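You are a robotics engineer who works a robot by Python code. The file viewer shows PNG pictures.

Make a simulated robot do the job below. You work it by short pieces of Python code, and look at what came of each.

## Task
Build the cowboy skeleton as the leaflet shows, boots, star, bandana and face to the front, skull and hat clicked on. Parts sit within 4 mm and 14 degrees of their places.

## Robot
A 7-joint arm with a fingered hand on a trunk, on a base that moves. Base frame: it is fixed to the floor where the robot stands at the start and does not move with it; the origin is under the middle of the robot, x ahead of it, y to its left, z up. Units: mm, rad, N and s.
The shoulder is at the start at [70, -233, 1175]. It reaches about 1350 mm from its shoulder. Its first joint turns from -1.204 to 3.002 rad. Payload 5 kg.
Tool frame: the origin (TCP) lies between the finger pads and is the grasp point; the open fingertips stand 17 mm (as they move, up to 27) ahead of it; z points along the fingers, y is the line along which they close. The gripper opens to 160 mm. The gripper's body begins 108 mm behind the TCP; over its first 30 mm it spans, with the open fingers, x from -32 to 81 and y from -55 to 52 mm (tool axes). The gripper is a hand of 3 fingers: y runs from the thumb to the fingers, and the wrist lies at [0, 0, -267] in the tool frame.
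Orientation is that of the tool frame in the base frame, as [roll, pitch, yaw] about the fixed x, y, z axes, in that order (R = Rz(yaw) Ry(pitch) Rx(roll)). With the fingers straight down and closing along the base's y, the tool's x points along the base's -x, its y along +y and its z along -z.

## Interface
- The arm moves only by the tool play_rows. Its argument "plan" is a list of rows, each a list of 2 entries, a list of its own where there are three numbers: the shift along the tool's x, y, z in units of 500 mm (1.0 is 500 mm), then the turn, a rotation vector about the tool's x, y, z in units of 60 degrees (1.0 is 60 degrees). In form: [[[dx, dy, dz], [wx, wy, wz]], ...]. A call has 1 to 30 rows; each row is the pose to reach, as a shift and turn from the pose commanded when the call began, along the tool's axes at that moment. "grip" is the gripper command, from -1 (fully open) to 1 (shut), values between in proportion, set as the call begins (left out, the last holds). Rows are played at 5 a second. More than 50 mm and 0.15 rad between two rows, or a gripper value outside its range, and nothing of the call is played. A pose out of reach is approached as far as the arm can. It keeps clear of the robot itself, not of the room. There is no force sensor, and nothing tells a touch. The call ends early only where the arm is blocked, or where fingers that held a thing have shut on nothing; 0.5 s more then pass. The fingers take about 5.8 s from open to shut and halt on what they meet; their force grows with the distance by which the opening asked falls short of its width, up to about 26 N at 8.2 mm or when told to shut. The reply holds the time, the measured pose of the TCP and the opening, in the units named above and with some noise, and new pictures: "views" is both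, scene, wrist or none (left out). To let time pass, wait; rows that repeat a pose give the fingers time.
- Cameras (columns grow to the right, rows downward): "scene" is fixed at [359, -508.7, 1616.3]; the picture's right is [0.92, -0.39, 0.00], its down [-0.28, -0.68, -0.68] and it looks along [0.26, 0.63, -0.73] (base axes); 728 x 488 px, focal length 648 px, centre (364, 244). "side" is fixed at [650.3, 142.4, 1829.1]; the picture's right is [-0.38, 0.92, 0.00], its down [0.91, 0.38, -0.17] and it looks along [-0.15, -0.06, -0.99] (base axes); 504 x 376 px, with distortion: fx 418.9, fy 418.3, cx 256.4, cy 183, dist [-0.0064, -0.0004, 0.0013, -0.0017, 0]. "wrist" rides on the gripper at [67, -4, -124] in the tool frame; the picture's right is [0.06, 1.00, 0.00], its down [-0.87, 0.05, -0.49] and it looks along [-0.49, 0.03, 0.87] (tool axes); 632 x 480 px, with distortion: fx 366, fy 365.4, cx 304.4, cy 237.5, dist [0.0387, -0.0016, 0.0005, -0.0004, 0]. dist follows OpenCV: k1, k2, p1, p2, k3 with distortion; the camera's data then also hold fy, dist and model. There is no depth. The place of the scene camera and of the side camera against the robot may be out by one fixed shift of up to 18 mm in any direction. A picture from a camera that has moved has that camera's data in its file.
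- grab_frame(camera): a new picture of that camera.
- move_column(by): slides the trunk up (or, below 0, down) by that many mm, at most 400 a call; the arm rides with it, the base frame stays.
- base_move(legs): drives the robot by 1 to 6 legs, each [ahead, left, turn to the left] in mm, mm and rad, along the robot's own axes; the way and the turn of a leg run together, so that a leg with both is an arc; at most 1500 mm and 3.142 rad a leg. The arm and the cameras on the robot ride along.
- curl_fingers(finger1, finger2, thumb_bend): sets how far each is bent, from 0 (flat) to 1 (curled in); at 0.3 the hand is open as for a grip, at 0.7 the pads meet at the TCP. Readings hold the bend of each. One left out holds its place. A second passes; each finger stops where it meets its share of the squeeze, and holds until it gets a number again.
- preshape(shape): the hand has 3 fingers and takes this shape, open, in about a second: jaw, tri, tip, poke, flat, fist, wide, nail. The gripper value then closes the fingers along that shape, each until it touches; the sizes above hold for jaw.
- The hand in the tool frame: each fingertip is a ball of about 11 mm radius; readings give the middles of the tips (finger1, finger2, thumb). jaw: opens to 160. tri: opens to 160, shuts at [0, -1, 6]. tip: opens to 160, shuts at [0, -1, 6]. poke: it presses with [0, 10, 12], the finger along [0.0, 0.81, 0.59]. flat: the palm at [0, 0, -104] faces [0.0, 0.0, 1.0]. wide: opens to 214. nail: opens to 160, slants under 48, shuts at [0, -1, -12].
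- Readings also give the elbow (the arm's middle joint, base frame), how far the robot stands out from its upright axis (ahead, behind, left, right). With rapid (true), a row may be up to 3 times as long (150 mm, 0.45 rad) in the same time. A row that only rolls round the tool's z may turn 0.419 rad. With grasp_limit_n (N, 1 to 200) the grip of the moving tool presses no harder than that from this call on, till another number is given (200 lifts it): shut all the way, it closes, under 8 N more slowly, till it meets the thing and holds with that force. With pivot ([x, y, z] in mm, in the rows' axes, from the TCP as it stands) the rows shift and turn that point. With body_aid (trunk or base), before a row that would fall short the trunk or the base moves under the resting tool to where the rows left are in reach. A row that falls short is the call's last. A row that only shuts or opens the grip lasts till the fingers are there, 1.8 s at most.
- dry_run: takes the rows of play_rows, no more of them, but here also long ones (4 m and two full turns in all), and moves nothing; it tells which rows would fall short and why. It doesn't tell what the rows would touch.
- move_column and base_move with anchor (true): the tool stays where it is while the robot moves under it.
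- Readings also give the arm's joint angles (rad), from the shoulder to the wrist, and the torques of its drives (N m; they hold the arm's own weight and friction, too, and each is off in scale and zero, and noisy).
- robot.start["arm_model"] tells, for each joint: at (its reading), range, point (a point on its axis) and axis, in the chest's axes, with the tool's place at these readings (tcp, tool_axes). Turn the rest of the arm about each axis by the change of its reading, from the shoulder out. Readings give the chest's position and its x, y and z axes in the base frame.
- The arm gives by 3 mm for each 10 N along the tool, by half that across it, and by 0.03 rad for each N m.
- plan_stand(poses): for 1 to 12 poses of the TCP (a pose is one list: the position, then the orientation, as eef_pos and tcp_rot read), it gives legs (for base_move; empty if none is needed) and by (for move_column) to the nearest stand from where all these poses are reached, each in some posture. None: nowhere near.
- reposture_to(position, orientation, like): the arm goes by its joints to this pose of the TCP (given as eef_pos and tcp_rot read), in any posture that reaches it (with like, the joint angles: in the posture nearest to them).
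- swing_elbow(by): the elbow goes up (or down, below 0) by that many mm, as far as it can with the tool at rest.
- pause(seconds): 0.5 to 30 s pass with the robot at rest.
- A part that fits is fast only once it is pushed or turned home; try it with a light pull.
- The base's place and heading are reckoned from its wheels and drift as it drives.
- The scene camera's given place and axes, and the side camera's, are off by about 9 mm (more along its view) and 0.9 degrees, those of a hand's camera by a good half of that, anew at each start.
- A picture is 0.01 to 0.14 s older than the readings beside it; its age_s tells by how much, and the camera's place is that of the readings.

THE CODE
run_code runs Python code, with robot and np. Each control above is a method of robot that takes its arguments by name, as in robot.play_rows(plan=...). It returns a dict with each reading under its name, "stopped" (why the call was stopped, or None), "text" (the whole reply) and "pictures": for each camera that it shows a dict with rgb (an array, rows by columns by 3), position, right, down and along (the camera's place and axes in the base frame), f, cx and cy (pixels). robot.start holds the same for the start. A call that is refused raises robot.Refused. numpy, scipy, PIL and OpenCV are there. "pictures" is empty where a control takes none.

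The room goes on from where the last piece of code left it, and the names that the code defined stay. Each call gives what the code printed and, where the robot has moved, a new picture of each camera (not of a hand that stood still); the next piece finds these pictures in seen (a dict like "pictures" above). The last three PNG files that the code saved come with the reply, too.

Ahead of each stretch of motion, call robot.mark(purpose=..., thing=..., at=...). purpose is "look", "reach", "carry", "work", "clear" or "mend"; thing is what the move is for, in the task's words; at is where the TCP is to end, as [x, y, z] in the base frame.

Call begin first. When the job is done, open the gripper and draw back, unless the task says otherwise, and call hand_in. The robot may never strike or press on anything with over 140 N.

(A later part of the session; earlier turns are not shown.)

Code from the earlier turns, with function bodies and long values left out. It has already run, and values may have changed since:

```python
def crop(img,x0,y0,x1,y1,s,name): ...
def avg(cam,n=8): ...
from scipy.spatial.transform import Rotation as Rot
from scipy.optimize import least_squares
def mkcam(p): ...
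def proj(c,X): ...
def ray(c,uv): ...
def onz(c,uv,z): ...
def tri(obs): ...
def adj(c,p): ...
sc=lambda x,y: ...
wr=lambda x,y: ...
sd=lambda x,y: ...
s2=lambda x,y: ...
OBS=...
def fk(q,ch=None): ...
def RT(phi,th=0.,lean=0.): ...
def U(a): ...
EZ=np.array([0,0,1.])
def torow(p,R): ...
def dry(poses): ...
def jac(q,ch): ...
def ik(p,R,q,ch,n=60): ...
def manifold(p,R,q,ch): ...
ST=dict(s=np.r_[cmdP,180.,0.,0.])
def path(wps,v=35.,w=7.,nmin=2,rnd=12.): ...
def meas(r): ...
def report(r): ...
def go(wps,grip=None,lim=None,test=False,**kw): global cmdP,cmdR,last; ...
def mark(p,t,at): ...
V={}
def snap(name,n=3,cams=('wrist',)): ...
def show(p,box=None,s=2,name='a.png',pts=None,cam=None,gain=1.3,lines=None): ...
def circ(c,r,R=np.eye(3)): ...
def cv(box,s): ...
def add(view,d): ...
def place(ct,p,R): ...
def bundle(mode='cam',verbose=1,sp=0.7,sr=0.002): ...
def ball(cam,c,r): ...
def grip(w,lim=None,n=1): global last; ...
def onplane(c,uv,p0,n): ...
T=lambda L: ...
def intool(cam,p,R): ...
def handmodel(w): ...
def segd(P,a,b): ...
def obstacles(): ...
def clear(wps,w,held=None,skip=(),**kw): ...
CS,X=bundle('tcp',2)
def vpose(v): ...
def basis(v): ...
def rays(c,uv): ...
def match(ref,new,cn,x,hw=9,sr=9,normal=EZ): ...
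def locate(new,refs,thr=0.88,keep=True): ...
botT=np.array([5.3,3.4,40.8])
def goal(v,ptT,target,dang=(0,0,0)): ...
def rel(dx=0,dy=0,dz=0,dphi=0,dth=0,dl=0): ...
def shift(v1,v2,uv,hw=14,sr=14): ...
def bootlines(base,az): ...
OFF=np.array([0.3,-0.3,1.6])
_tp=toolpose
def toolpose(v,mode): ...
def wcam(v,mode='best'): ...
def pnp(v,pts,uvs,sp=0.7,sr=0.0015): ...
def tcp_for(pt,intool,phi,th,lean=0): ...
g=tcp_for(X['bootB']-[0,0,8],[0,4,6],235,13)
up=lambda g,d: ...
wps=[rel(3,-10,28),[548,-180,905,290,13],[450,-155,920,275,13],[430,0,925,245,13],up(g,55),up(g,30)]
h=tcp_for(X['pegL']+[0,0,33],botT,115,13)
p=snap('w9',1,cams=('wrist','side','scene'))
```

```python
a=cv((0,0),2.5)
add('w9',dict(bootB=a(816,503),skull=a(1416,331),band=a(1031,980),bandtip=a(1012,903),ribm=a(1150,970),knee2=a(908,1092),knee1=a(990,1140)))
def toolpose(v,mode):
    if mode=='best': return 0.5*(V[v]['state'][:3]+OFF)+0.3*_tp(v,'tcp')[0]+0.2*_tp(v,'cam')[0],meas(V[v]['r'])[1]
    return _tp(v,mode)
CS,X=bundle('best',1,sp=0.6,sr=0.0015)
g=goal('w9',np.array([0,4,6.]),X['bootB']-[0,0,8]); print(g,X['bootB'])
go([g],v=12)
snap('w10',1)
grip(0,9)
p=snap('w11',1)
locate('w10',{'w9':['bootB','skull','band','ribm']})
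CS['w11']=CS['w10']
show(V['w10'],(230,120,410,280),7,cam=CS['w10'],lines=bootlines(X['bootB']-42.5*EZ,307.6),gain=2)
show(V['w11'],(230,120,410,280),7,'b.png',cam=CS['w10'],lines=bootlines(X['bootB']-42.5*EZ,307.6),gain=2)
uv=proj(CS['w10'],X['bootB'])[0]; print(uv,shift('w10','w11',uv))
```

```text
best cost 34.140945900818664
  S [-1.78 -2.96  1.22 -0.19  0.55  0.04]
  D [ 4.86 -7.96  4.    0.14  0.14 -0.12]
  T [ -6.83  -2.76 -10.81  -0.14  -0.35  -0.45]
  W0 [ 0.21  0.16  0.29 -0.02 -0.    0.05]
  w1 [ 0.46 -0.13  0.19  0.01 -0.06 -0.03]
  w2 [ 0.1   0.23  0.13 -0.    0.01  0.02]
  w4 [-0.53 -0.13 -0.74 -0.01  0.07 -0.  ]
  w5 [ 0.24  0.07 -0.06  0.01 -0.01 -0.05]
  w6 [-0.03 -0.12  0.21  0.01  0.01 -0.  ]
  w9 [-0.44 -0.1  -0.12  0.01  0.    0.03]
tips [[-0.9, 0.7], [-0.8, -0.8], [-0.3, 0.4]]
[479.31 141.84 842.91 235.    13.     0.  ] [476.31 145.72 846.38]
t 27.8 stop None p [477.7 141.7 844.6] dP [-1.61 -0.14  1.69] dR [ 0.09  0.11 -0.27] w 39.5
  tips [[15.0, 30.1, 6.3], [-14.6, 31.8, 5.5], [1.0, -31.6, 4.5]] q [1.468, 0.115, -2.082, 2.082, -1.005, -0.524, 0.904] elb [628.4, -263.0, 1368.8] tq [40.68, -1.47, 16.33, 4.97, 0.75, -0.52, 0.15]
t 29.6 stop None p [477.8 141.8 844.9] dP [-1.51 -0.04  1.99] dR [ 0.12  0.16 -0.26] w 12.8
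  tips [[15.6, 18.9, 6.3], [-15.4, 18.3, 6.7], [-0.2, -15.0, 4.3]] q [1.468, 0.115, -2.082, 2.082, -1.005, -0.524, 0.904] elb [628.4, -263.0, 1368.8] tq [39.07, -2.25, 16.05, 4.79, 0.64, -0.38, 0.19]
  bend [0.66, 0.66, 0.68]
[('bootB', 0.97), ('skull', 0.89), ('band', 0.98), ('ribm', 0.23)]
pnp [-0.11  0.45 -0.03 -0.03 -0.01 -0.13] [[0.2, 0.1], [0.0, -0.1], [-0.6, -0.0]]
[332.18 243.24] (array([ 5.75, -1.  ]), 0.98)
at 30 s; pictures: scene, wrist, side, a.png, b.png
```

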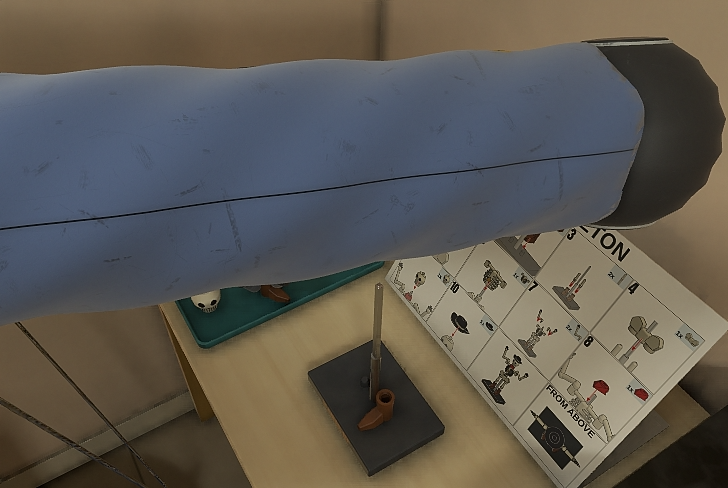

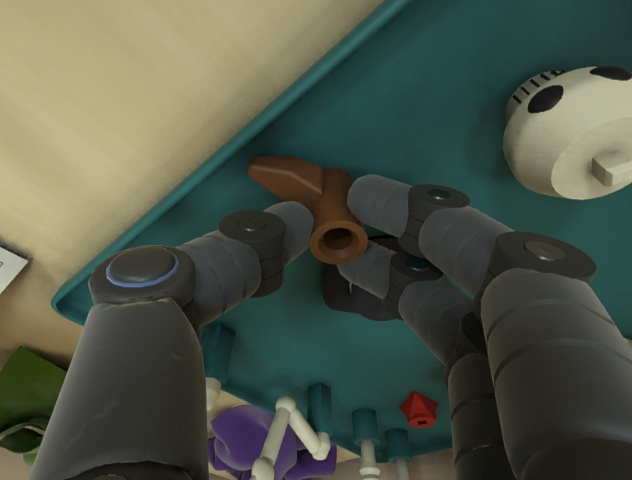

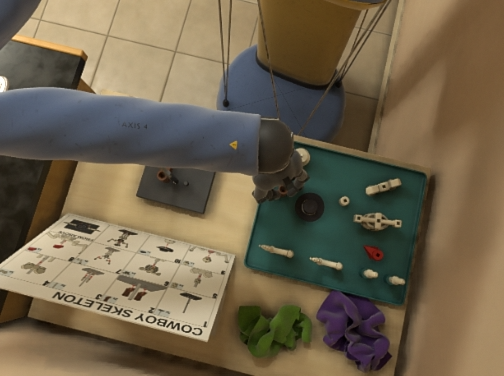

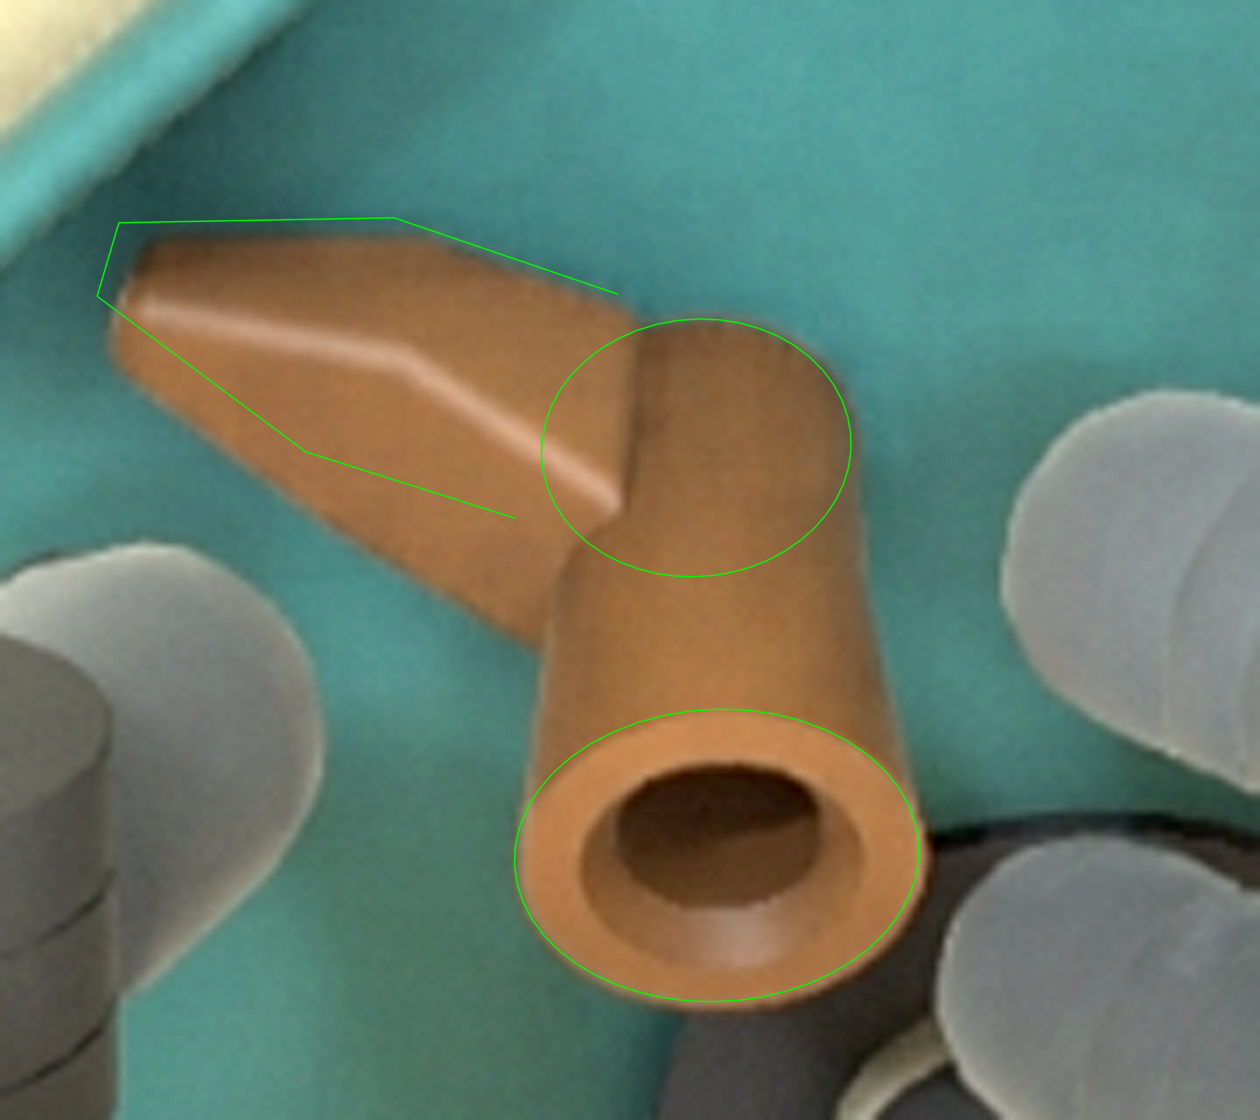

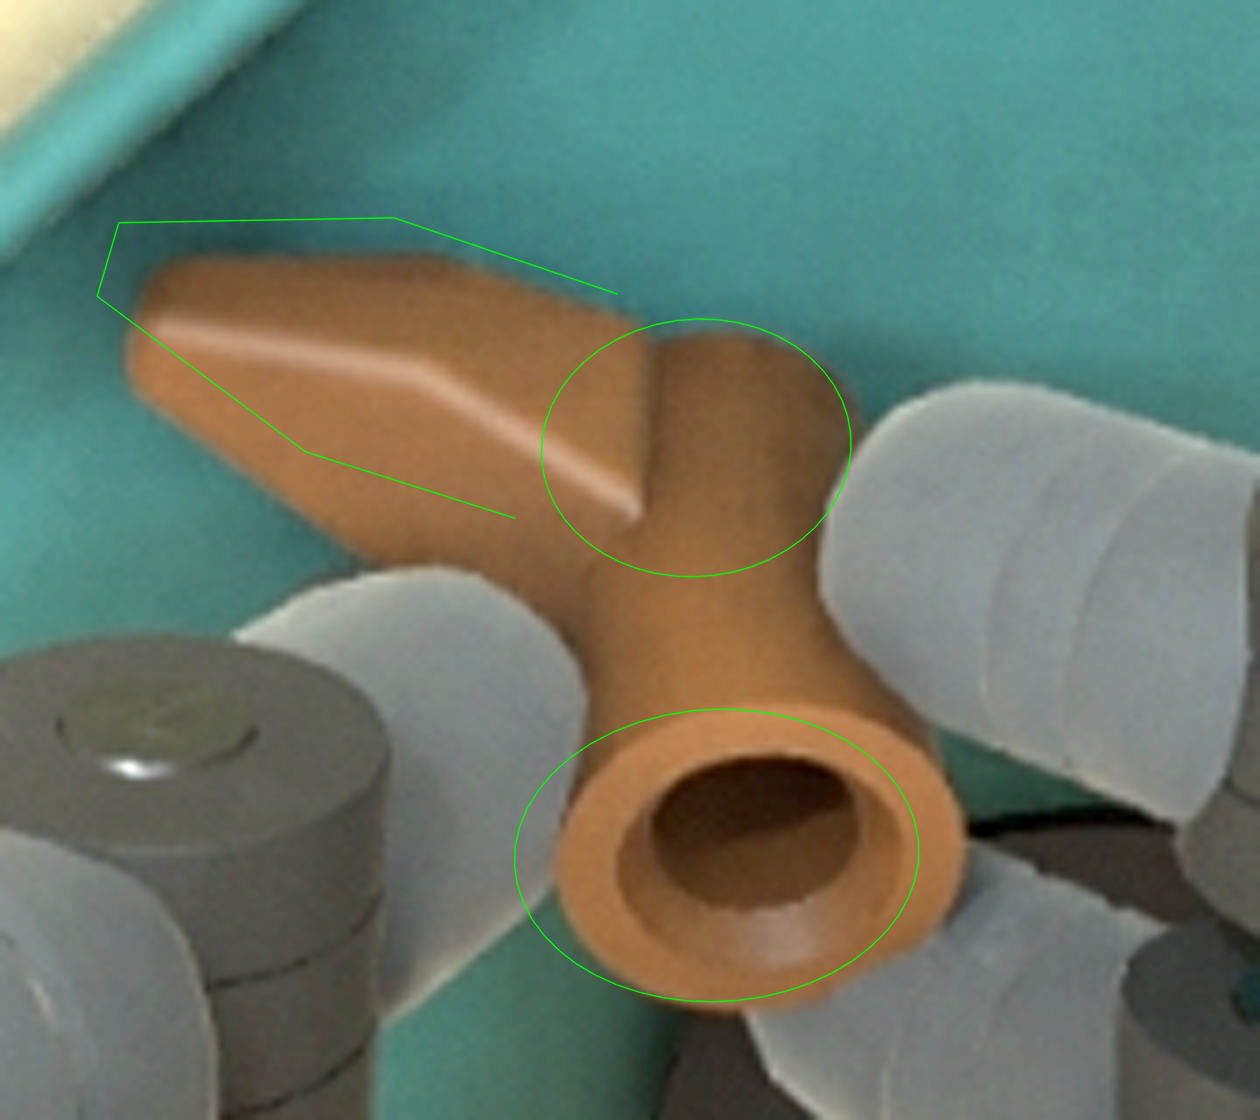

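```python
p10,R10=vpose('w10'); b0=X['bootB']-42.5*EZ
bot=onz(CS['w10'],proj(CS['w10'],b0)[0]+[2.2,2.4],b0[2]+0.3); botT=R10.T@(bot-p10); print(botT)
h=tcp_for(X['pegL']+[0,0,33]+2*U(100),botT,114,12.5)
wps=[rel(0,0,45),[505,70,905,190,13],[540,-10,908,120,12.5],h]
clear(wps,12,v=25,w=7.5,rnd=12)
mark('carry','boot',up(h,-45))
go(wps,v=25,w=7.5,rnd=12)
p=snap('w12',2,cams=('wrist','side','scene'))
print(shift('w11','w12',(338,242)),shift('w11','w12',(318,182),hw=8))
show(p,None,2.5,cam=wcam('w12'),pts=list(X.values()),gain=1.8)
show(p,(200,0,480,280),5,'b.png',gain=2.0)
```

```text
[ 6.52  5.26 39.84]
Traceback (most recent call last):
  File "code27", line 6, in <module>
    clear(wps,12,v=25,w=7.5,rnd=12)
    ~~~~~^^^^^^^^^^^^^^^^^^^^^^^^^^
TypeError: clear() got multiple values for argument 'w'
at 30 s; pictures: none, as the robot has not moved
```

```python
clear(wps,12,v=25,rnd=12)
mark('carry','boot',up(h,-45))
go(wps,v=25,rnd=12)
p=snap('w12',2,cams=('wrist','side','scene'))
print(shift('w11','w12',(338,242)),shift('w11','w12',(318,182),hw=8))
show(p,None,2.5,cam=wcam('w12'),pts=list(X.values()),gain=1.8)
show(p,(200,0,480,280),5,'b.png',gain=2.0)
```

```text
{'rod': (np.float64(3.1), 0.99, [-45.0, 5.0, -127.0]), 'post': (np.float64(6.4), 0.99, [-15.0, 17.0, 6.0])}
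t 34.8 stop None p [542.2 -73.1 904.8] dP [-0.44 -0.2   1.1 ] dR [ 0.1   0.08 -0.28] w 12.8
  tips [[15.6, 18.9, 6.3], [-15.4, 18.3, 6.7], [-0.2, -15.0, 4.3]] q [1.653, 0.267, -2.142, 2.147, -1.281, -0.258, 3.009] elb [617.0, -347.7, 1471.1] tq [41.7, -0.34, 14.04, 2.48, -0.57, -0.16, 0.23]
(array([-0.5 ,  0.25]), 0.9) (array([ 2.  , -5.25]), 0.72)
at 35 s; pictures: scene, wrist, side, a.png, b.png
```

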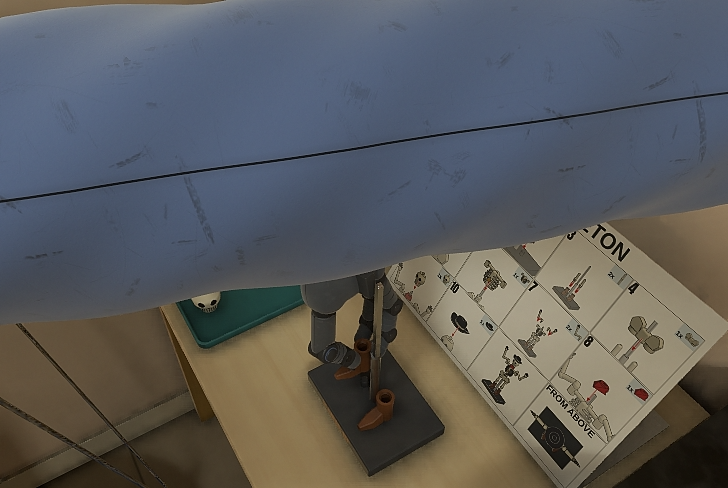

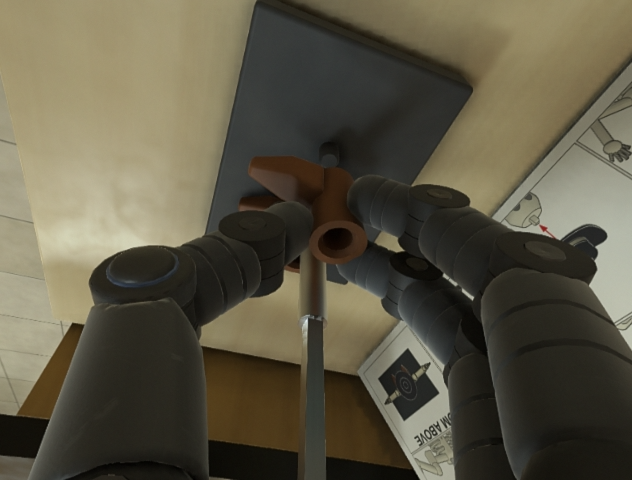

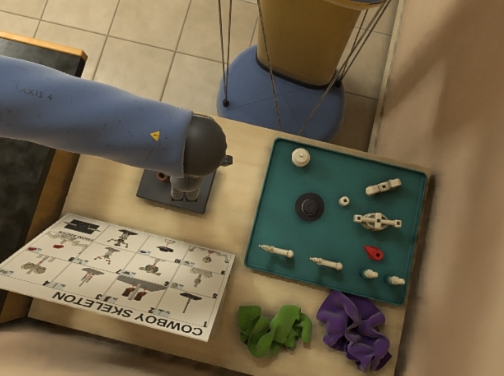

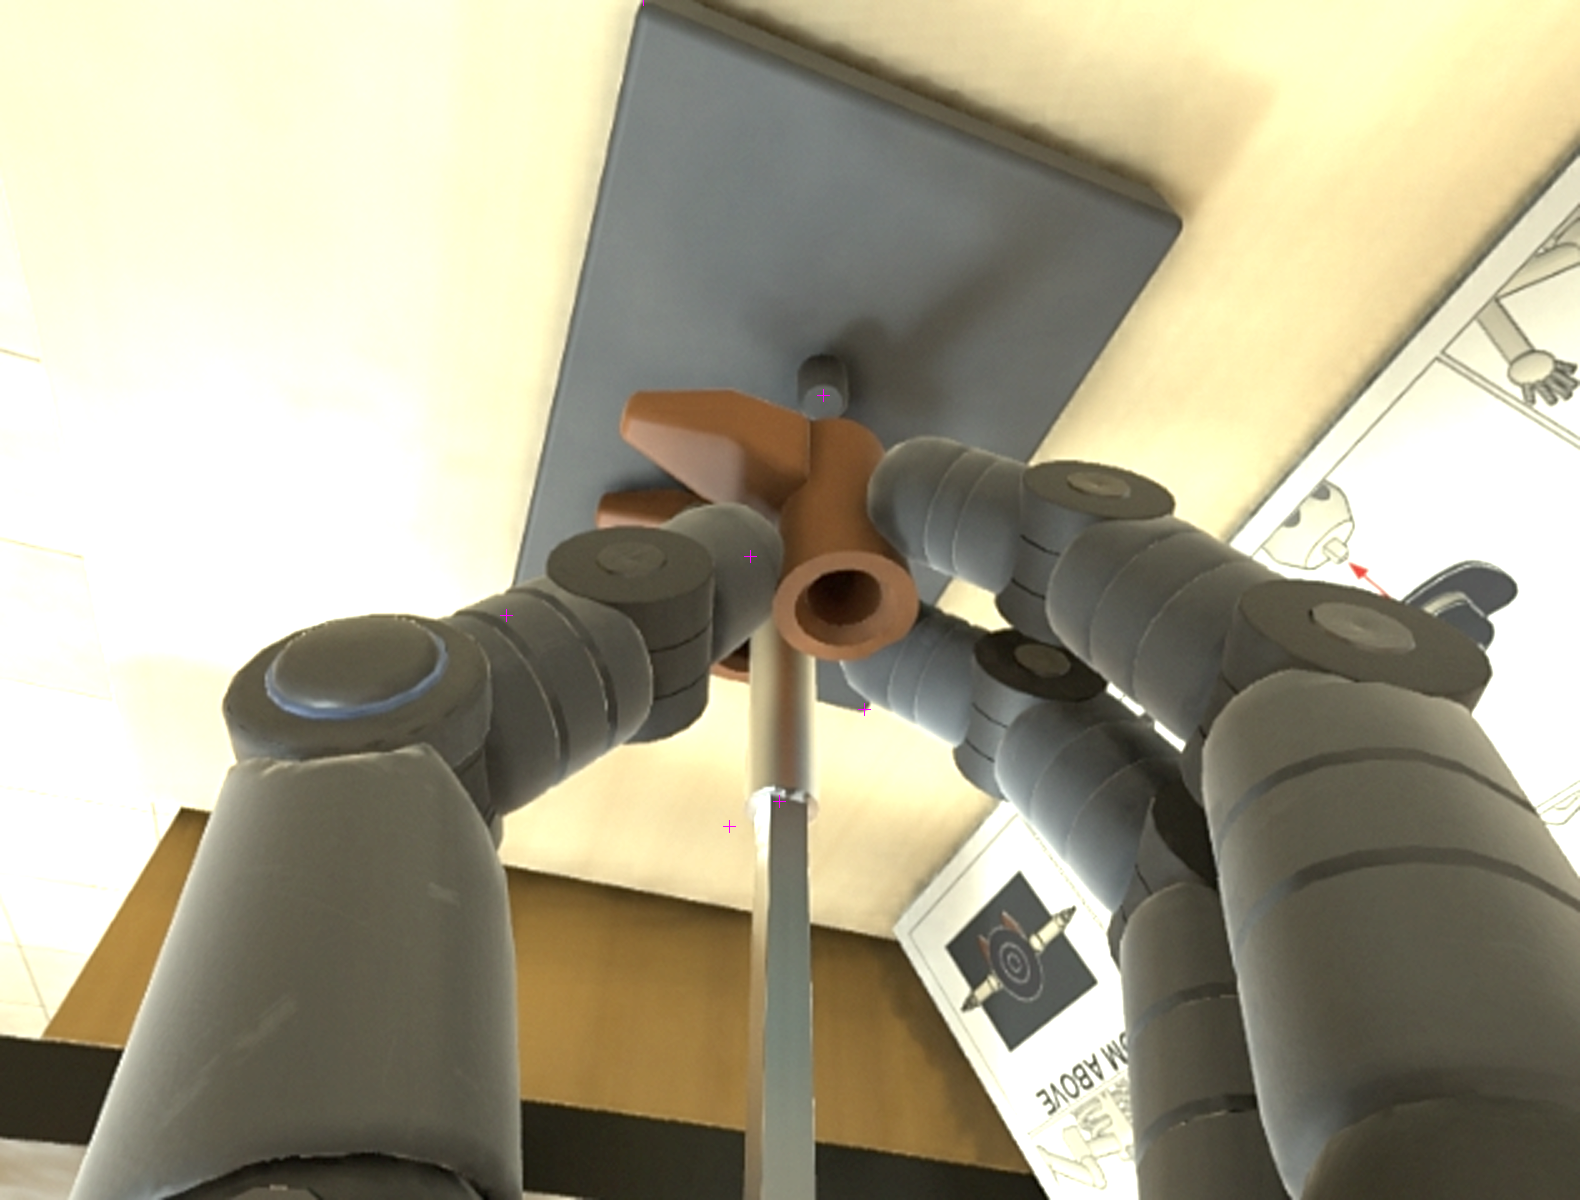

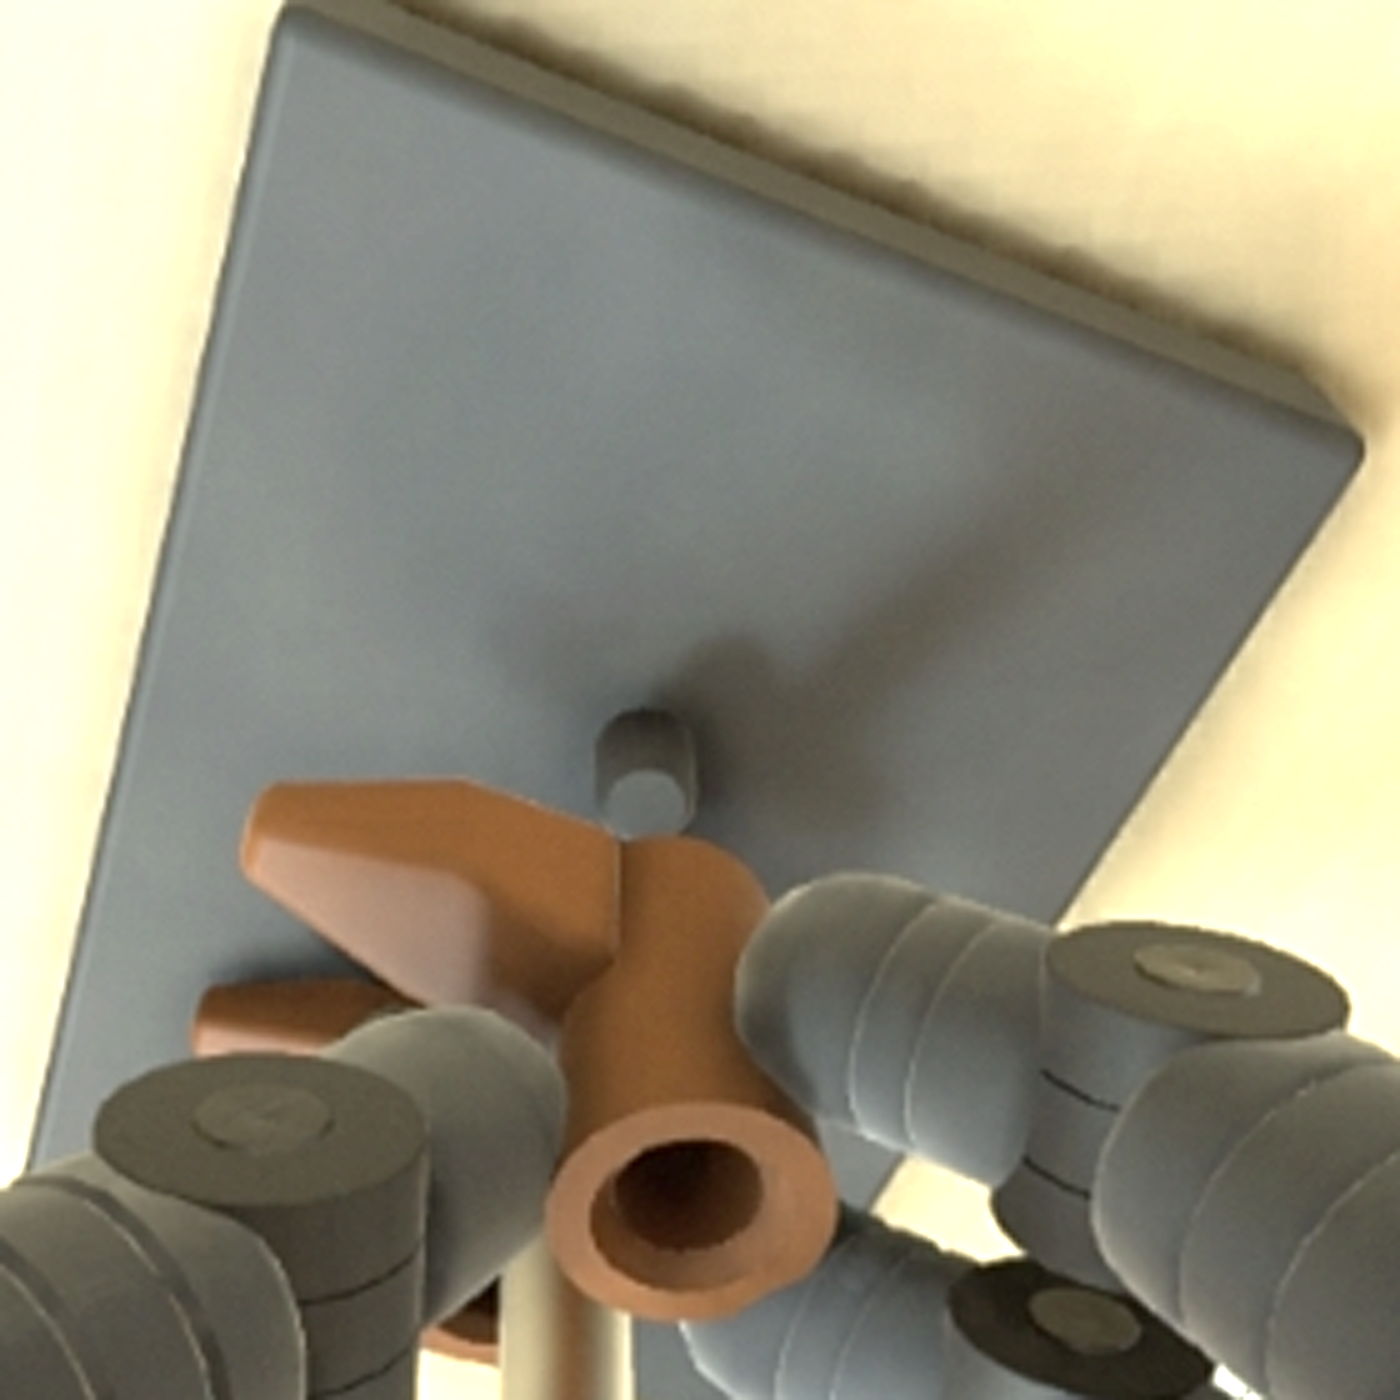

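```python
a=cv((200,0),5)
add('w12',dict(pegL=a(647,807),c1=a(284,10),step=(783/2.5,808/2.5)))
CS,X=bundle('best',1,sp=0.6,sr=0.0015)
print(X['pegL'],X['pegR'],X['step'],X['rod'],(X['pegL']+X['pegR'])/2)
p10,R10=vpose('w10'); b0=X['bootB']-42.5*EZ
bot=onz(CS['w10'],proj(CS['w10'],b0)[0]+[2.2,2.2],b0[2]+0.3); botT=R10.T@(bot-p10); print(botT)
pp,RR=vpose('w12'); print(pp+RR@botT-X['pegL'])
g=goal('w12',botT,X['pegL']+[0,0,3],(1,0,0)); print(g)
if np.linalg.norm(g[:2]-ST['s'][:2])<5:
    go([up(g,12),g],v=12)
    go([up(g,-14)],v=5)
    p=snap('w13',1,cams=('wrist','scene'))
    locate('w13',{'w12':['c1','step','c3']},keep=False)
    print(shift('w12','w13',(338,242)))
    show(p,(230,120,410,280),7,cam=CS['w13'],lines=bootlines(X['pegL']-12*EZ,187.8),gain=2)
```

```text
best cost 36.681372461305756
  S [ 0.05 -3.68  1.46 -0.23  0.46  0.02]
  D [ 4.33 -7.14  3.09  0.19  0.14 -0.17]
  T [ -7.06  -2.68 -11.01  -0.12  -0.34  -0.47]
  W0 [ 0.27  0.13  0.3  -0.02 -0.    0.06]
  w1 [ 0.43 -0.18  0.23 -0.   -0.06 -0.03]
  w10 [-0.02  0.31  0.03 -0.01 -0.   -0.06]
  w12 [-0.2  -0.02 -0.25  0.01 -0.01 -0.01]
  w2 [ 0.1   0.19  0.13 -0.    0.01  0.02]
  w4 [-0.5  -0.14 -0.65 -0.01  0.06  0.  ]
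  w5 [ 0.34  0.06  0.03  0.   -0.   -0.03]
  w6 [-0.03 -0.17  0.19  0.01  0.01  0.  ]
  w9 [-0.39 -0.19 -0.09  0.02  0.01  0.07]
tips [[-0.6, 0.7], [-0.4, -0.8], [0.3, 0.3]]
[549.23 -76.02 833.87] [ 556.56 -126.8   831.71] [ 553.18 -101.97  926.1 ] [ 553.06 -101.52 1064.45] [ 552.9  -101.41  832.79]
[ 6.68  5.02 39.74]
[-1.52  3.11 30.78]
[544.17 -76.1  875.92 115.    12.5    0.  ]
t 36.2 stop None p [544.  -77.2 877.6] dP [-0.17 -1.1   1.68] dR [ 0.02 -0.15 -0.32] w 12.9
  tips [[15.6, 18.9, 6.3], [-15.4, 18.3, 6.7], [-0.2, -15.0, 4.3]] q [1.613, 0.267, -2.164, 2.117, -1.269, -0.305, 2.972] elb [619.4, -350.7, 1446.4] tq [42.1, -0.59, 14.51, 3.88, -0.48, -0.15, 0.13]
t 37.9 stop None p [543.6 -76.1 863.6] dP [-0.57  0.    1.68] dR [ 0.02 -0.15 -0.32] w 12.8
  tips [[15.6, 18.9, 6.3], [-15.4, 18.3, 6.7], [0.2, -14.7, 5.3]] q [1.592, 0.265, -2.171, 2.1, -1.26, -0.323, 2.96] elb [622.3, -350.4, 1436.6] tq [42.1, -0.24, 13.57, 3.57, -0.54, -0.42, 0.09]
[('c1', 0.96), ('step', 0.74), ('c3', 0.87)]
pnp [-0.03 -2.94  0.29 -0.01  0.    0.02] [[-0.1, 0.1]]
(array([0.  , 0.25]), 0.99)
at 38 s; pictures: scene, wrist, side, a.png
```

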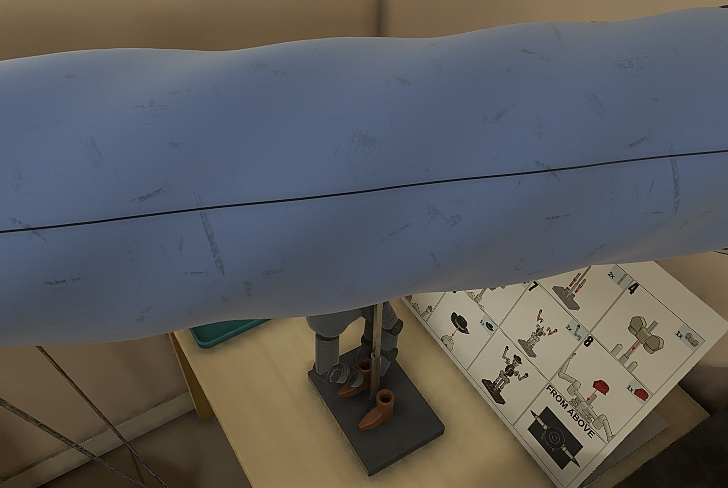

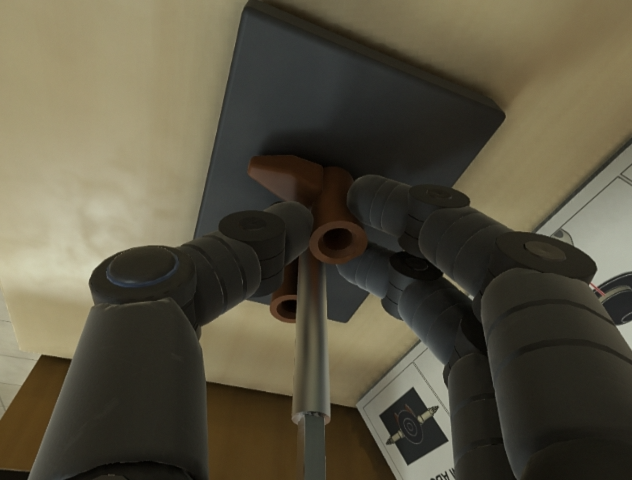

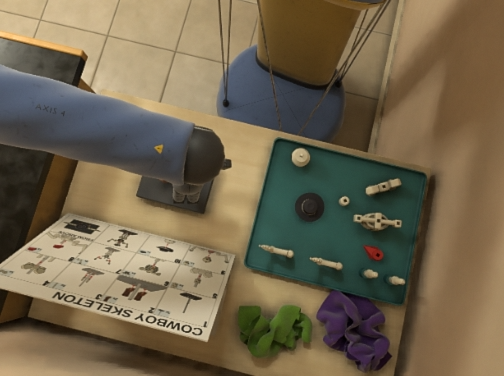

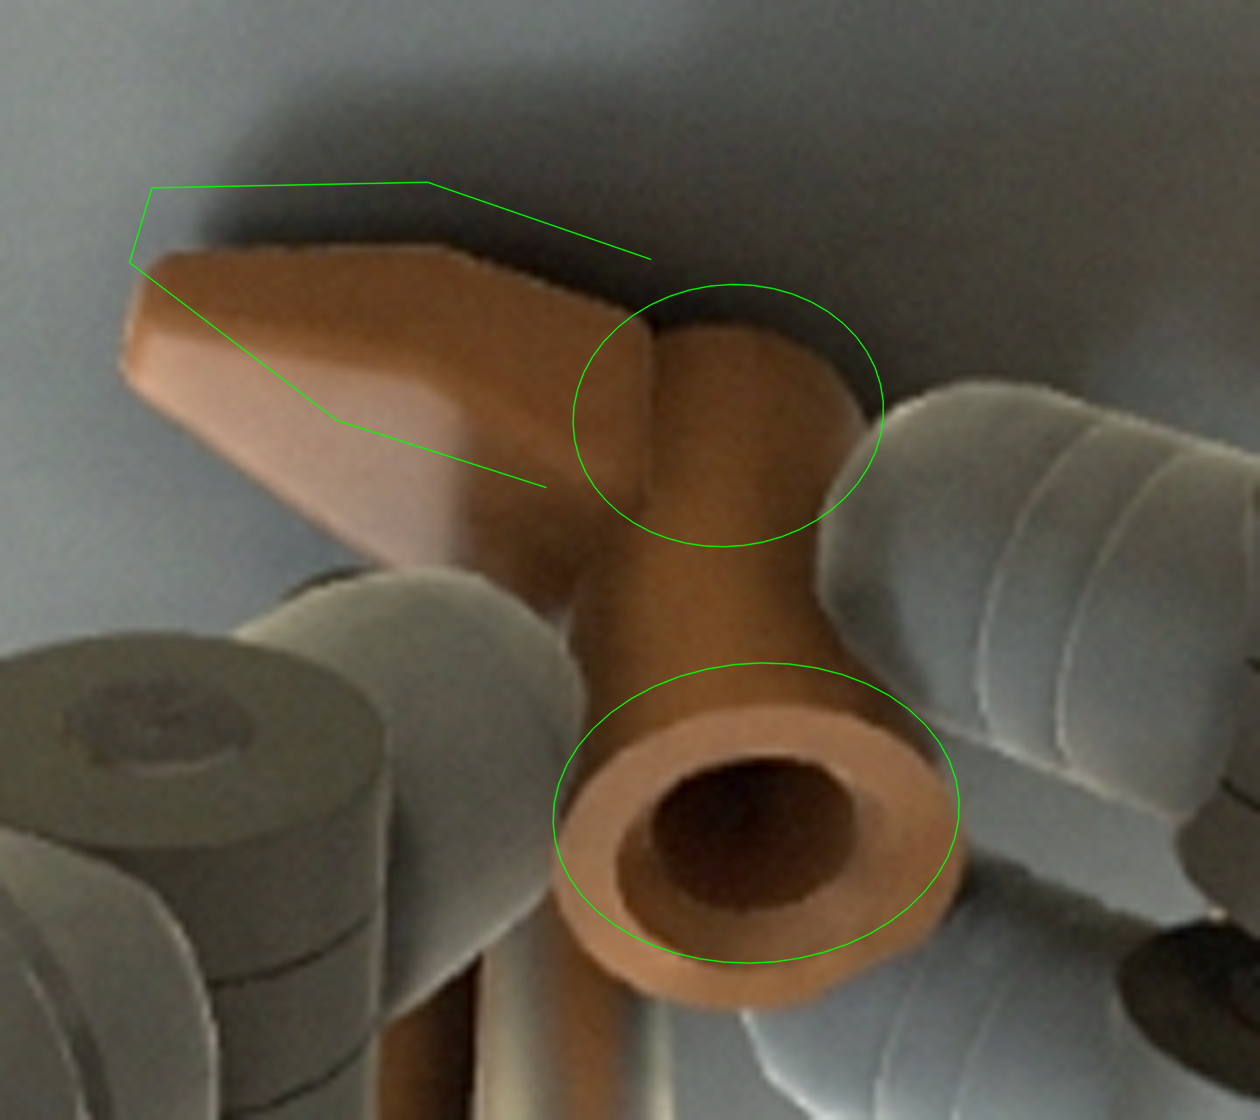

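```python
go([rel(0,0,-2.2)],v=4)
mark('clear','boot',rel(-5,20,40))
grip(34)
p=snap('w14',1,cams=('wrist','scene'))
a=cv((200,0),5); X['c2']=onz(CS['w12'],a(1365,447),X['c1'][2]); print(X['c1'],X['c2'],X['c3'],X['c4'])
add('w12',dict(c2=a(1365,447)))
locate('w14',{'w12':['c2','step','c3']},thr=.8)
show(p,(230,120,410,330),6,cam=CS['w14'],lines=bootlines(X['pegL']-13.3*EZ,187.8)+bootlines(X['pegR']-11.2*EZ,187.8),gain=2)
show(V['w9'],(290,340,450,480),9,'b.png',gain=1.2)
show(V['w14_S'],(290,270,460,488),6,'c.png',gain=2)
```

```text
t 38.7 stop None p [544.2 -76.3 862.3] dP [ 0.03 -0.2   2.58] dR [ 0.02 -0.15 -0.32] w 12.1
  tips [[15.6, 18.9, 6.3], [-15.2, 16.6, 6.3], [0.2, -14.7, 5.3]] q [1.588, 0.264, -2.173, 2.096, -1.26, -0.325, 2.958] elb [620.2, -350.3, 1433.5] tq [43.06, -0.12, 14.0, 3.01, -0.38, -0.4, 0.1]
t 40.0 stop None p [544.4 -76.3 862.4] dP [ 0.23 -0.2   2.68] dR [ 0.02 -0.15 -0.32] w 34.7
  tips [[15.6, 28.3, 6.2], [-15.0, 28.8, 6.2], [0.5, -28.9, 5.0]] q [1.588, 0.264, -2.173, 2.096, -1.26, -0.326, 2.958] elb [620.2, -350.3, 1433.5] tq [41.67, -0.69, 14.26, 2.65, -0.61, -0.12, 0.19]
  bend [0.62, 0.61, 0.61]
[483.3  -27.19 819.16] [599.21 -11.23 819.16] [ 622.72 -175.93  820.14] [ 506.54 -192.44  818.64]
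[('c2', 0.97), ('step', 0.66), ('c3', 0.87)]
pnp [ 0.71 -0.31 -0.42 -0.05 -0.01  0.16] [[-0.4, -0.1], [2.0, 0.2]]
at 40 s; pictures: scene, wrist, side, a.png, b.png, c.png
```

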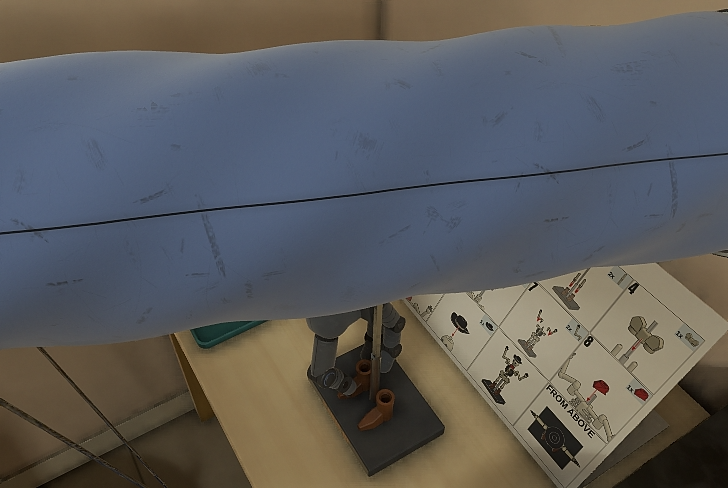

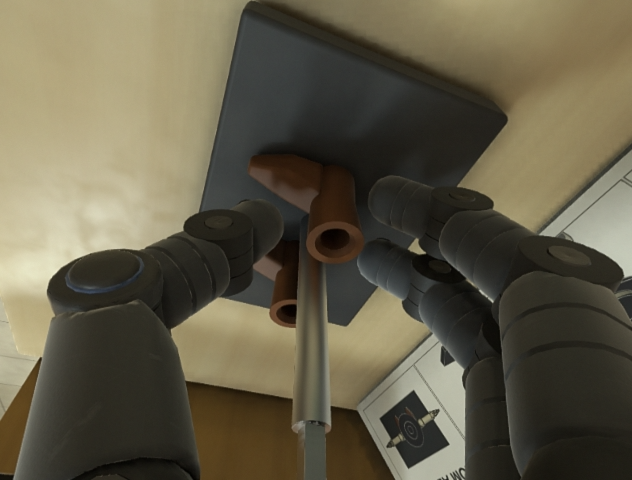

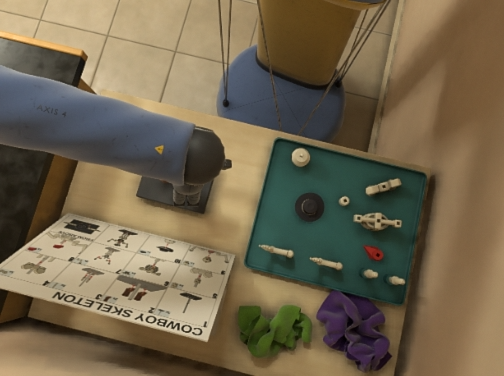

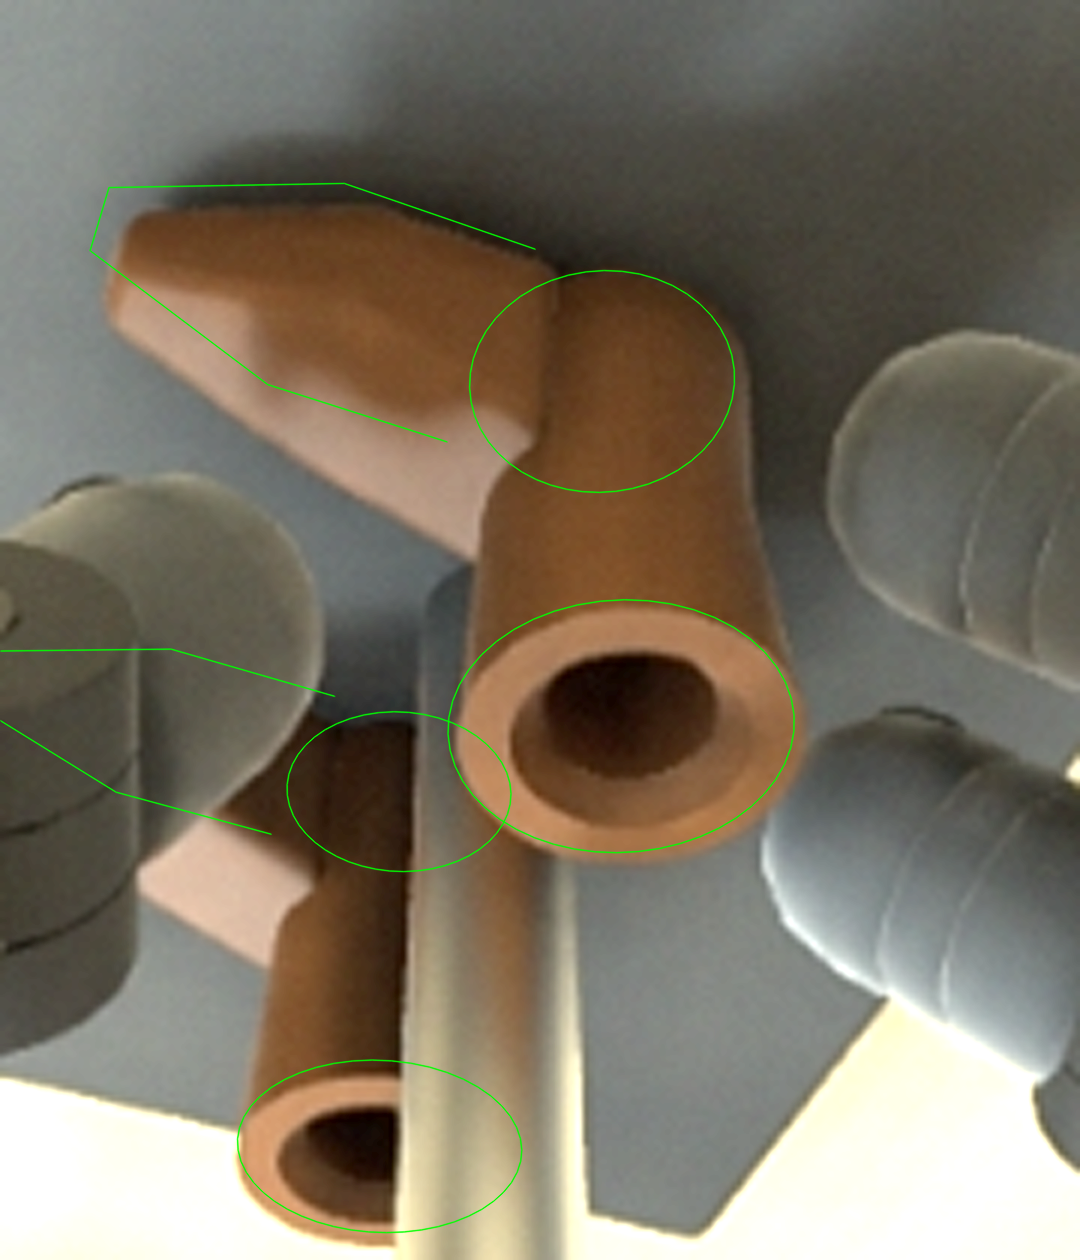

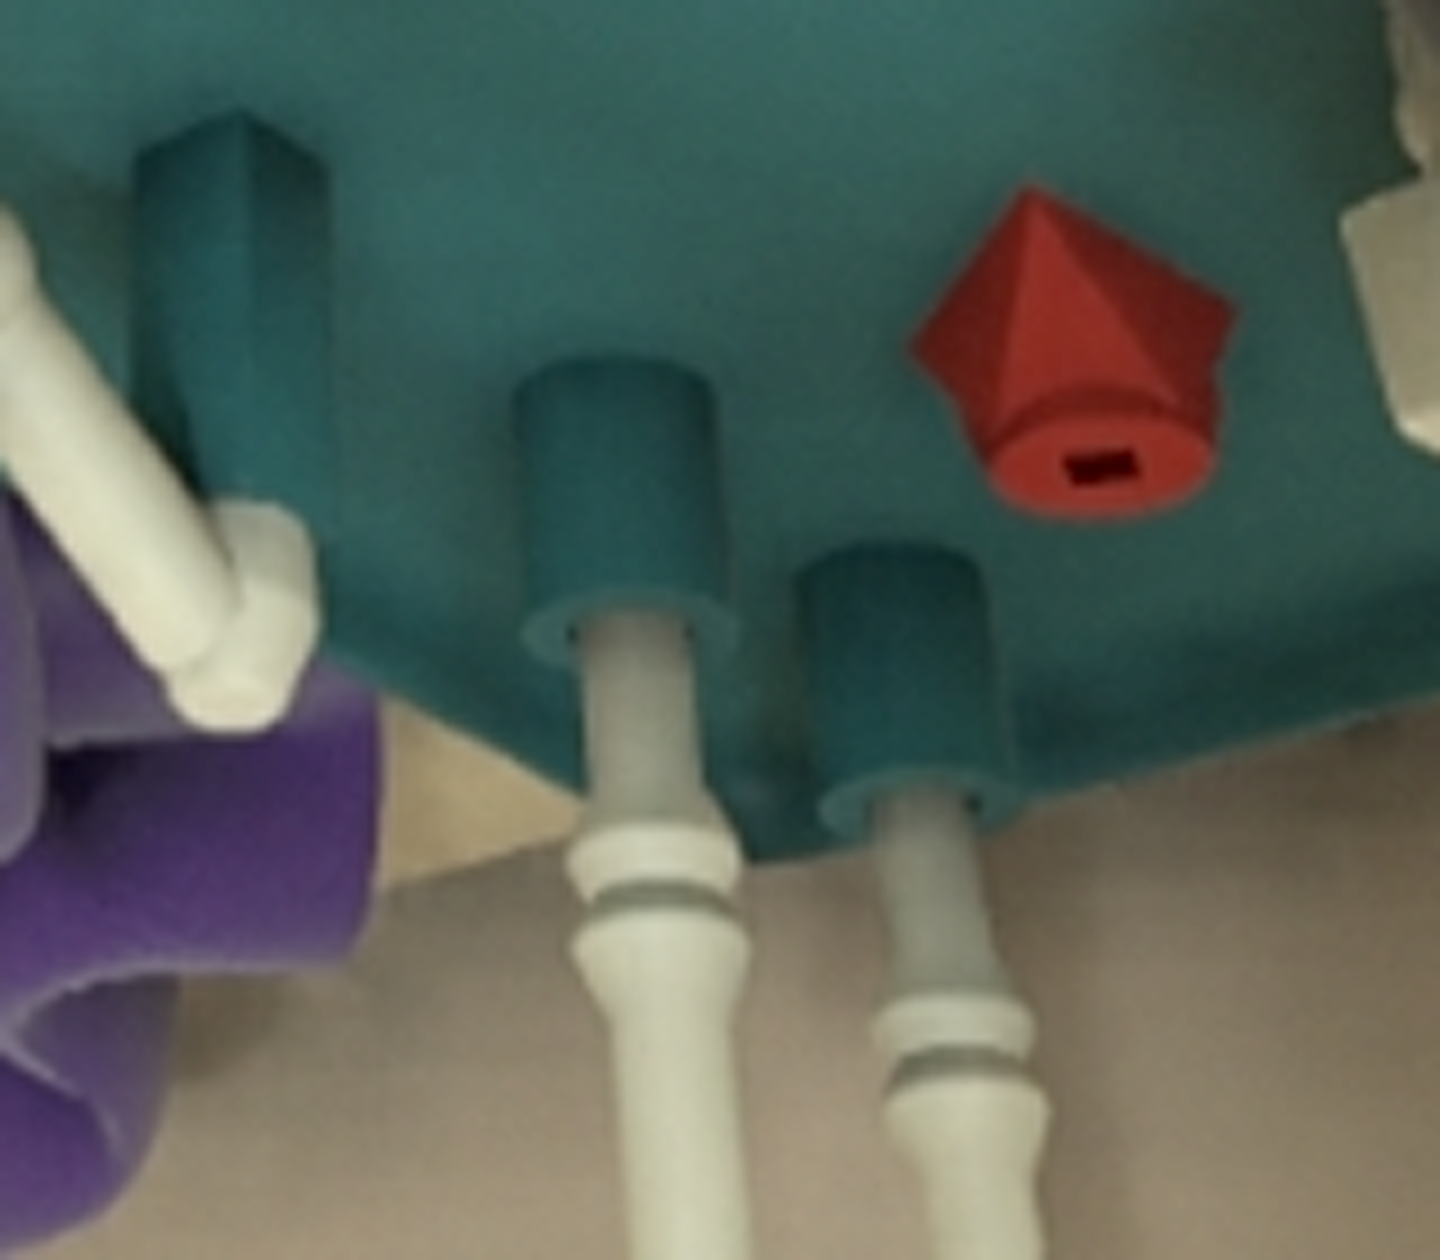

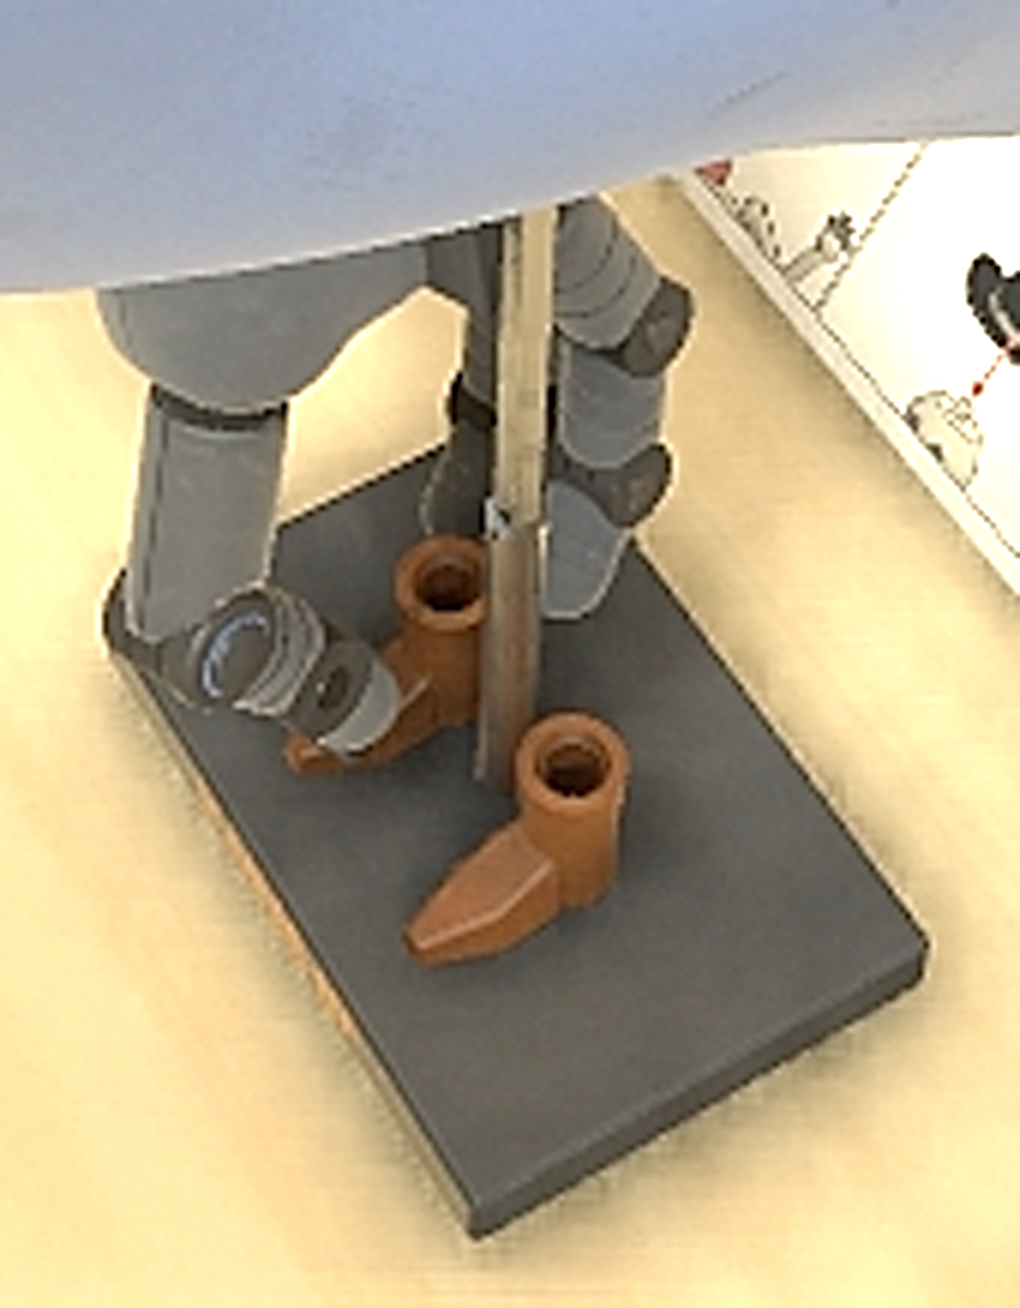

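```python
add('S',dict(bL=s2(449,582),bR=s2(573,763))); add('w14',dict(bL=cv((230,120),6)(633,737),c3=cv((230,120),6)(698,1238))); add('w8',dict(bR=cv((250,120),8)(646,1025))); add('D',dict(bR=cv((120,130),10)(421,450)))
locate('w8',{'w6':['c4','hat']})
CS,X=bundle('best',0,sp=0.6,sr=0.0015); print(X['bL'],X['bR'],X['step'],X['leg2'],X['knee2'])
legT=np.array([-7.9,0.7,5.8])
g=tcp_for(X['leg2']-[0,0,15],legT,232,7); print(g)
wps=[rel(-2,6,30),[530,-20,925,125,11],[545,200,965,185,8],up(g,70),up(g,42)]
clear(wps,34,v=30,rnd=12)
r=go(wps+[g],test=True,v=30)
if 'every row' in r['text']:
    mark('reach','leg',g)
    go(wps,grip=28,v=30,rnd=12)
    p=snap('w15',1)
    show(p,None,2.5,cam=wcam('w15'),lines=[circ(X[n],5.2) for n in ('leg1','leg2','band','ribm','ribc','ribp')],gain=1.2)
```

```text
[('c4', 1.0), ('hat', 0.98)]
pnp [ 0.38  0.05 -0.54 -0.01 -0.01  0.03] [[-0.1, -0.0], [0.1, -0.0]]
best cost 38.29071035244847
[549.57 -75.45 863.8 ] [ 556.29 -127.88  863.12] [ 553.05 -101.96  926.07] [580.88 400.3  903.42] [580.92 400.19 854.22]
[575.87 393.44 891.62 232.     7.     0.  ]
{'rod': (np.float64(1.1), 0.0, [-45.0, 5.0, -127.0]), 'post': (np.float64(15.3), 0.0, [-15.0, 28.0, 6.0])}
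24 rows
every row is in reach
fingertips at the last pose, as now bent (base frame): [[545.0, 399.0, 885.0], [563.0, 423.0, 889.0], [599.0, 376.0, 888.0]]
t 45.7 stop None p [575.3 393.1 937.9] dP [-0.57 -0.34  4.28] dR [-0.04 -0.23 -0.2 ] w 27.5
  tips [[14.3, 24.5, 6.4], [-15.3, 23.7, 6.3], [-0.6, -26.0, 5.1]] q [1.66, -0.323, -2.007, 1.52, -1.044, 0.002, 0.949] elb [591.6, -22.7, 1478.3] tq [40.66, 2.54, 17.65, -2.48, 0.46, -0.48, 0.06]
at 46 s; pictures: scene, wrist, side, a.png
```

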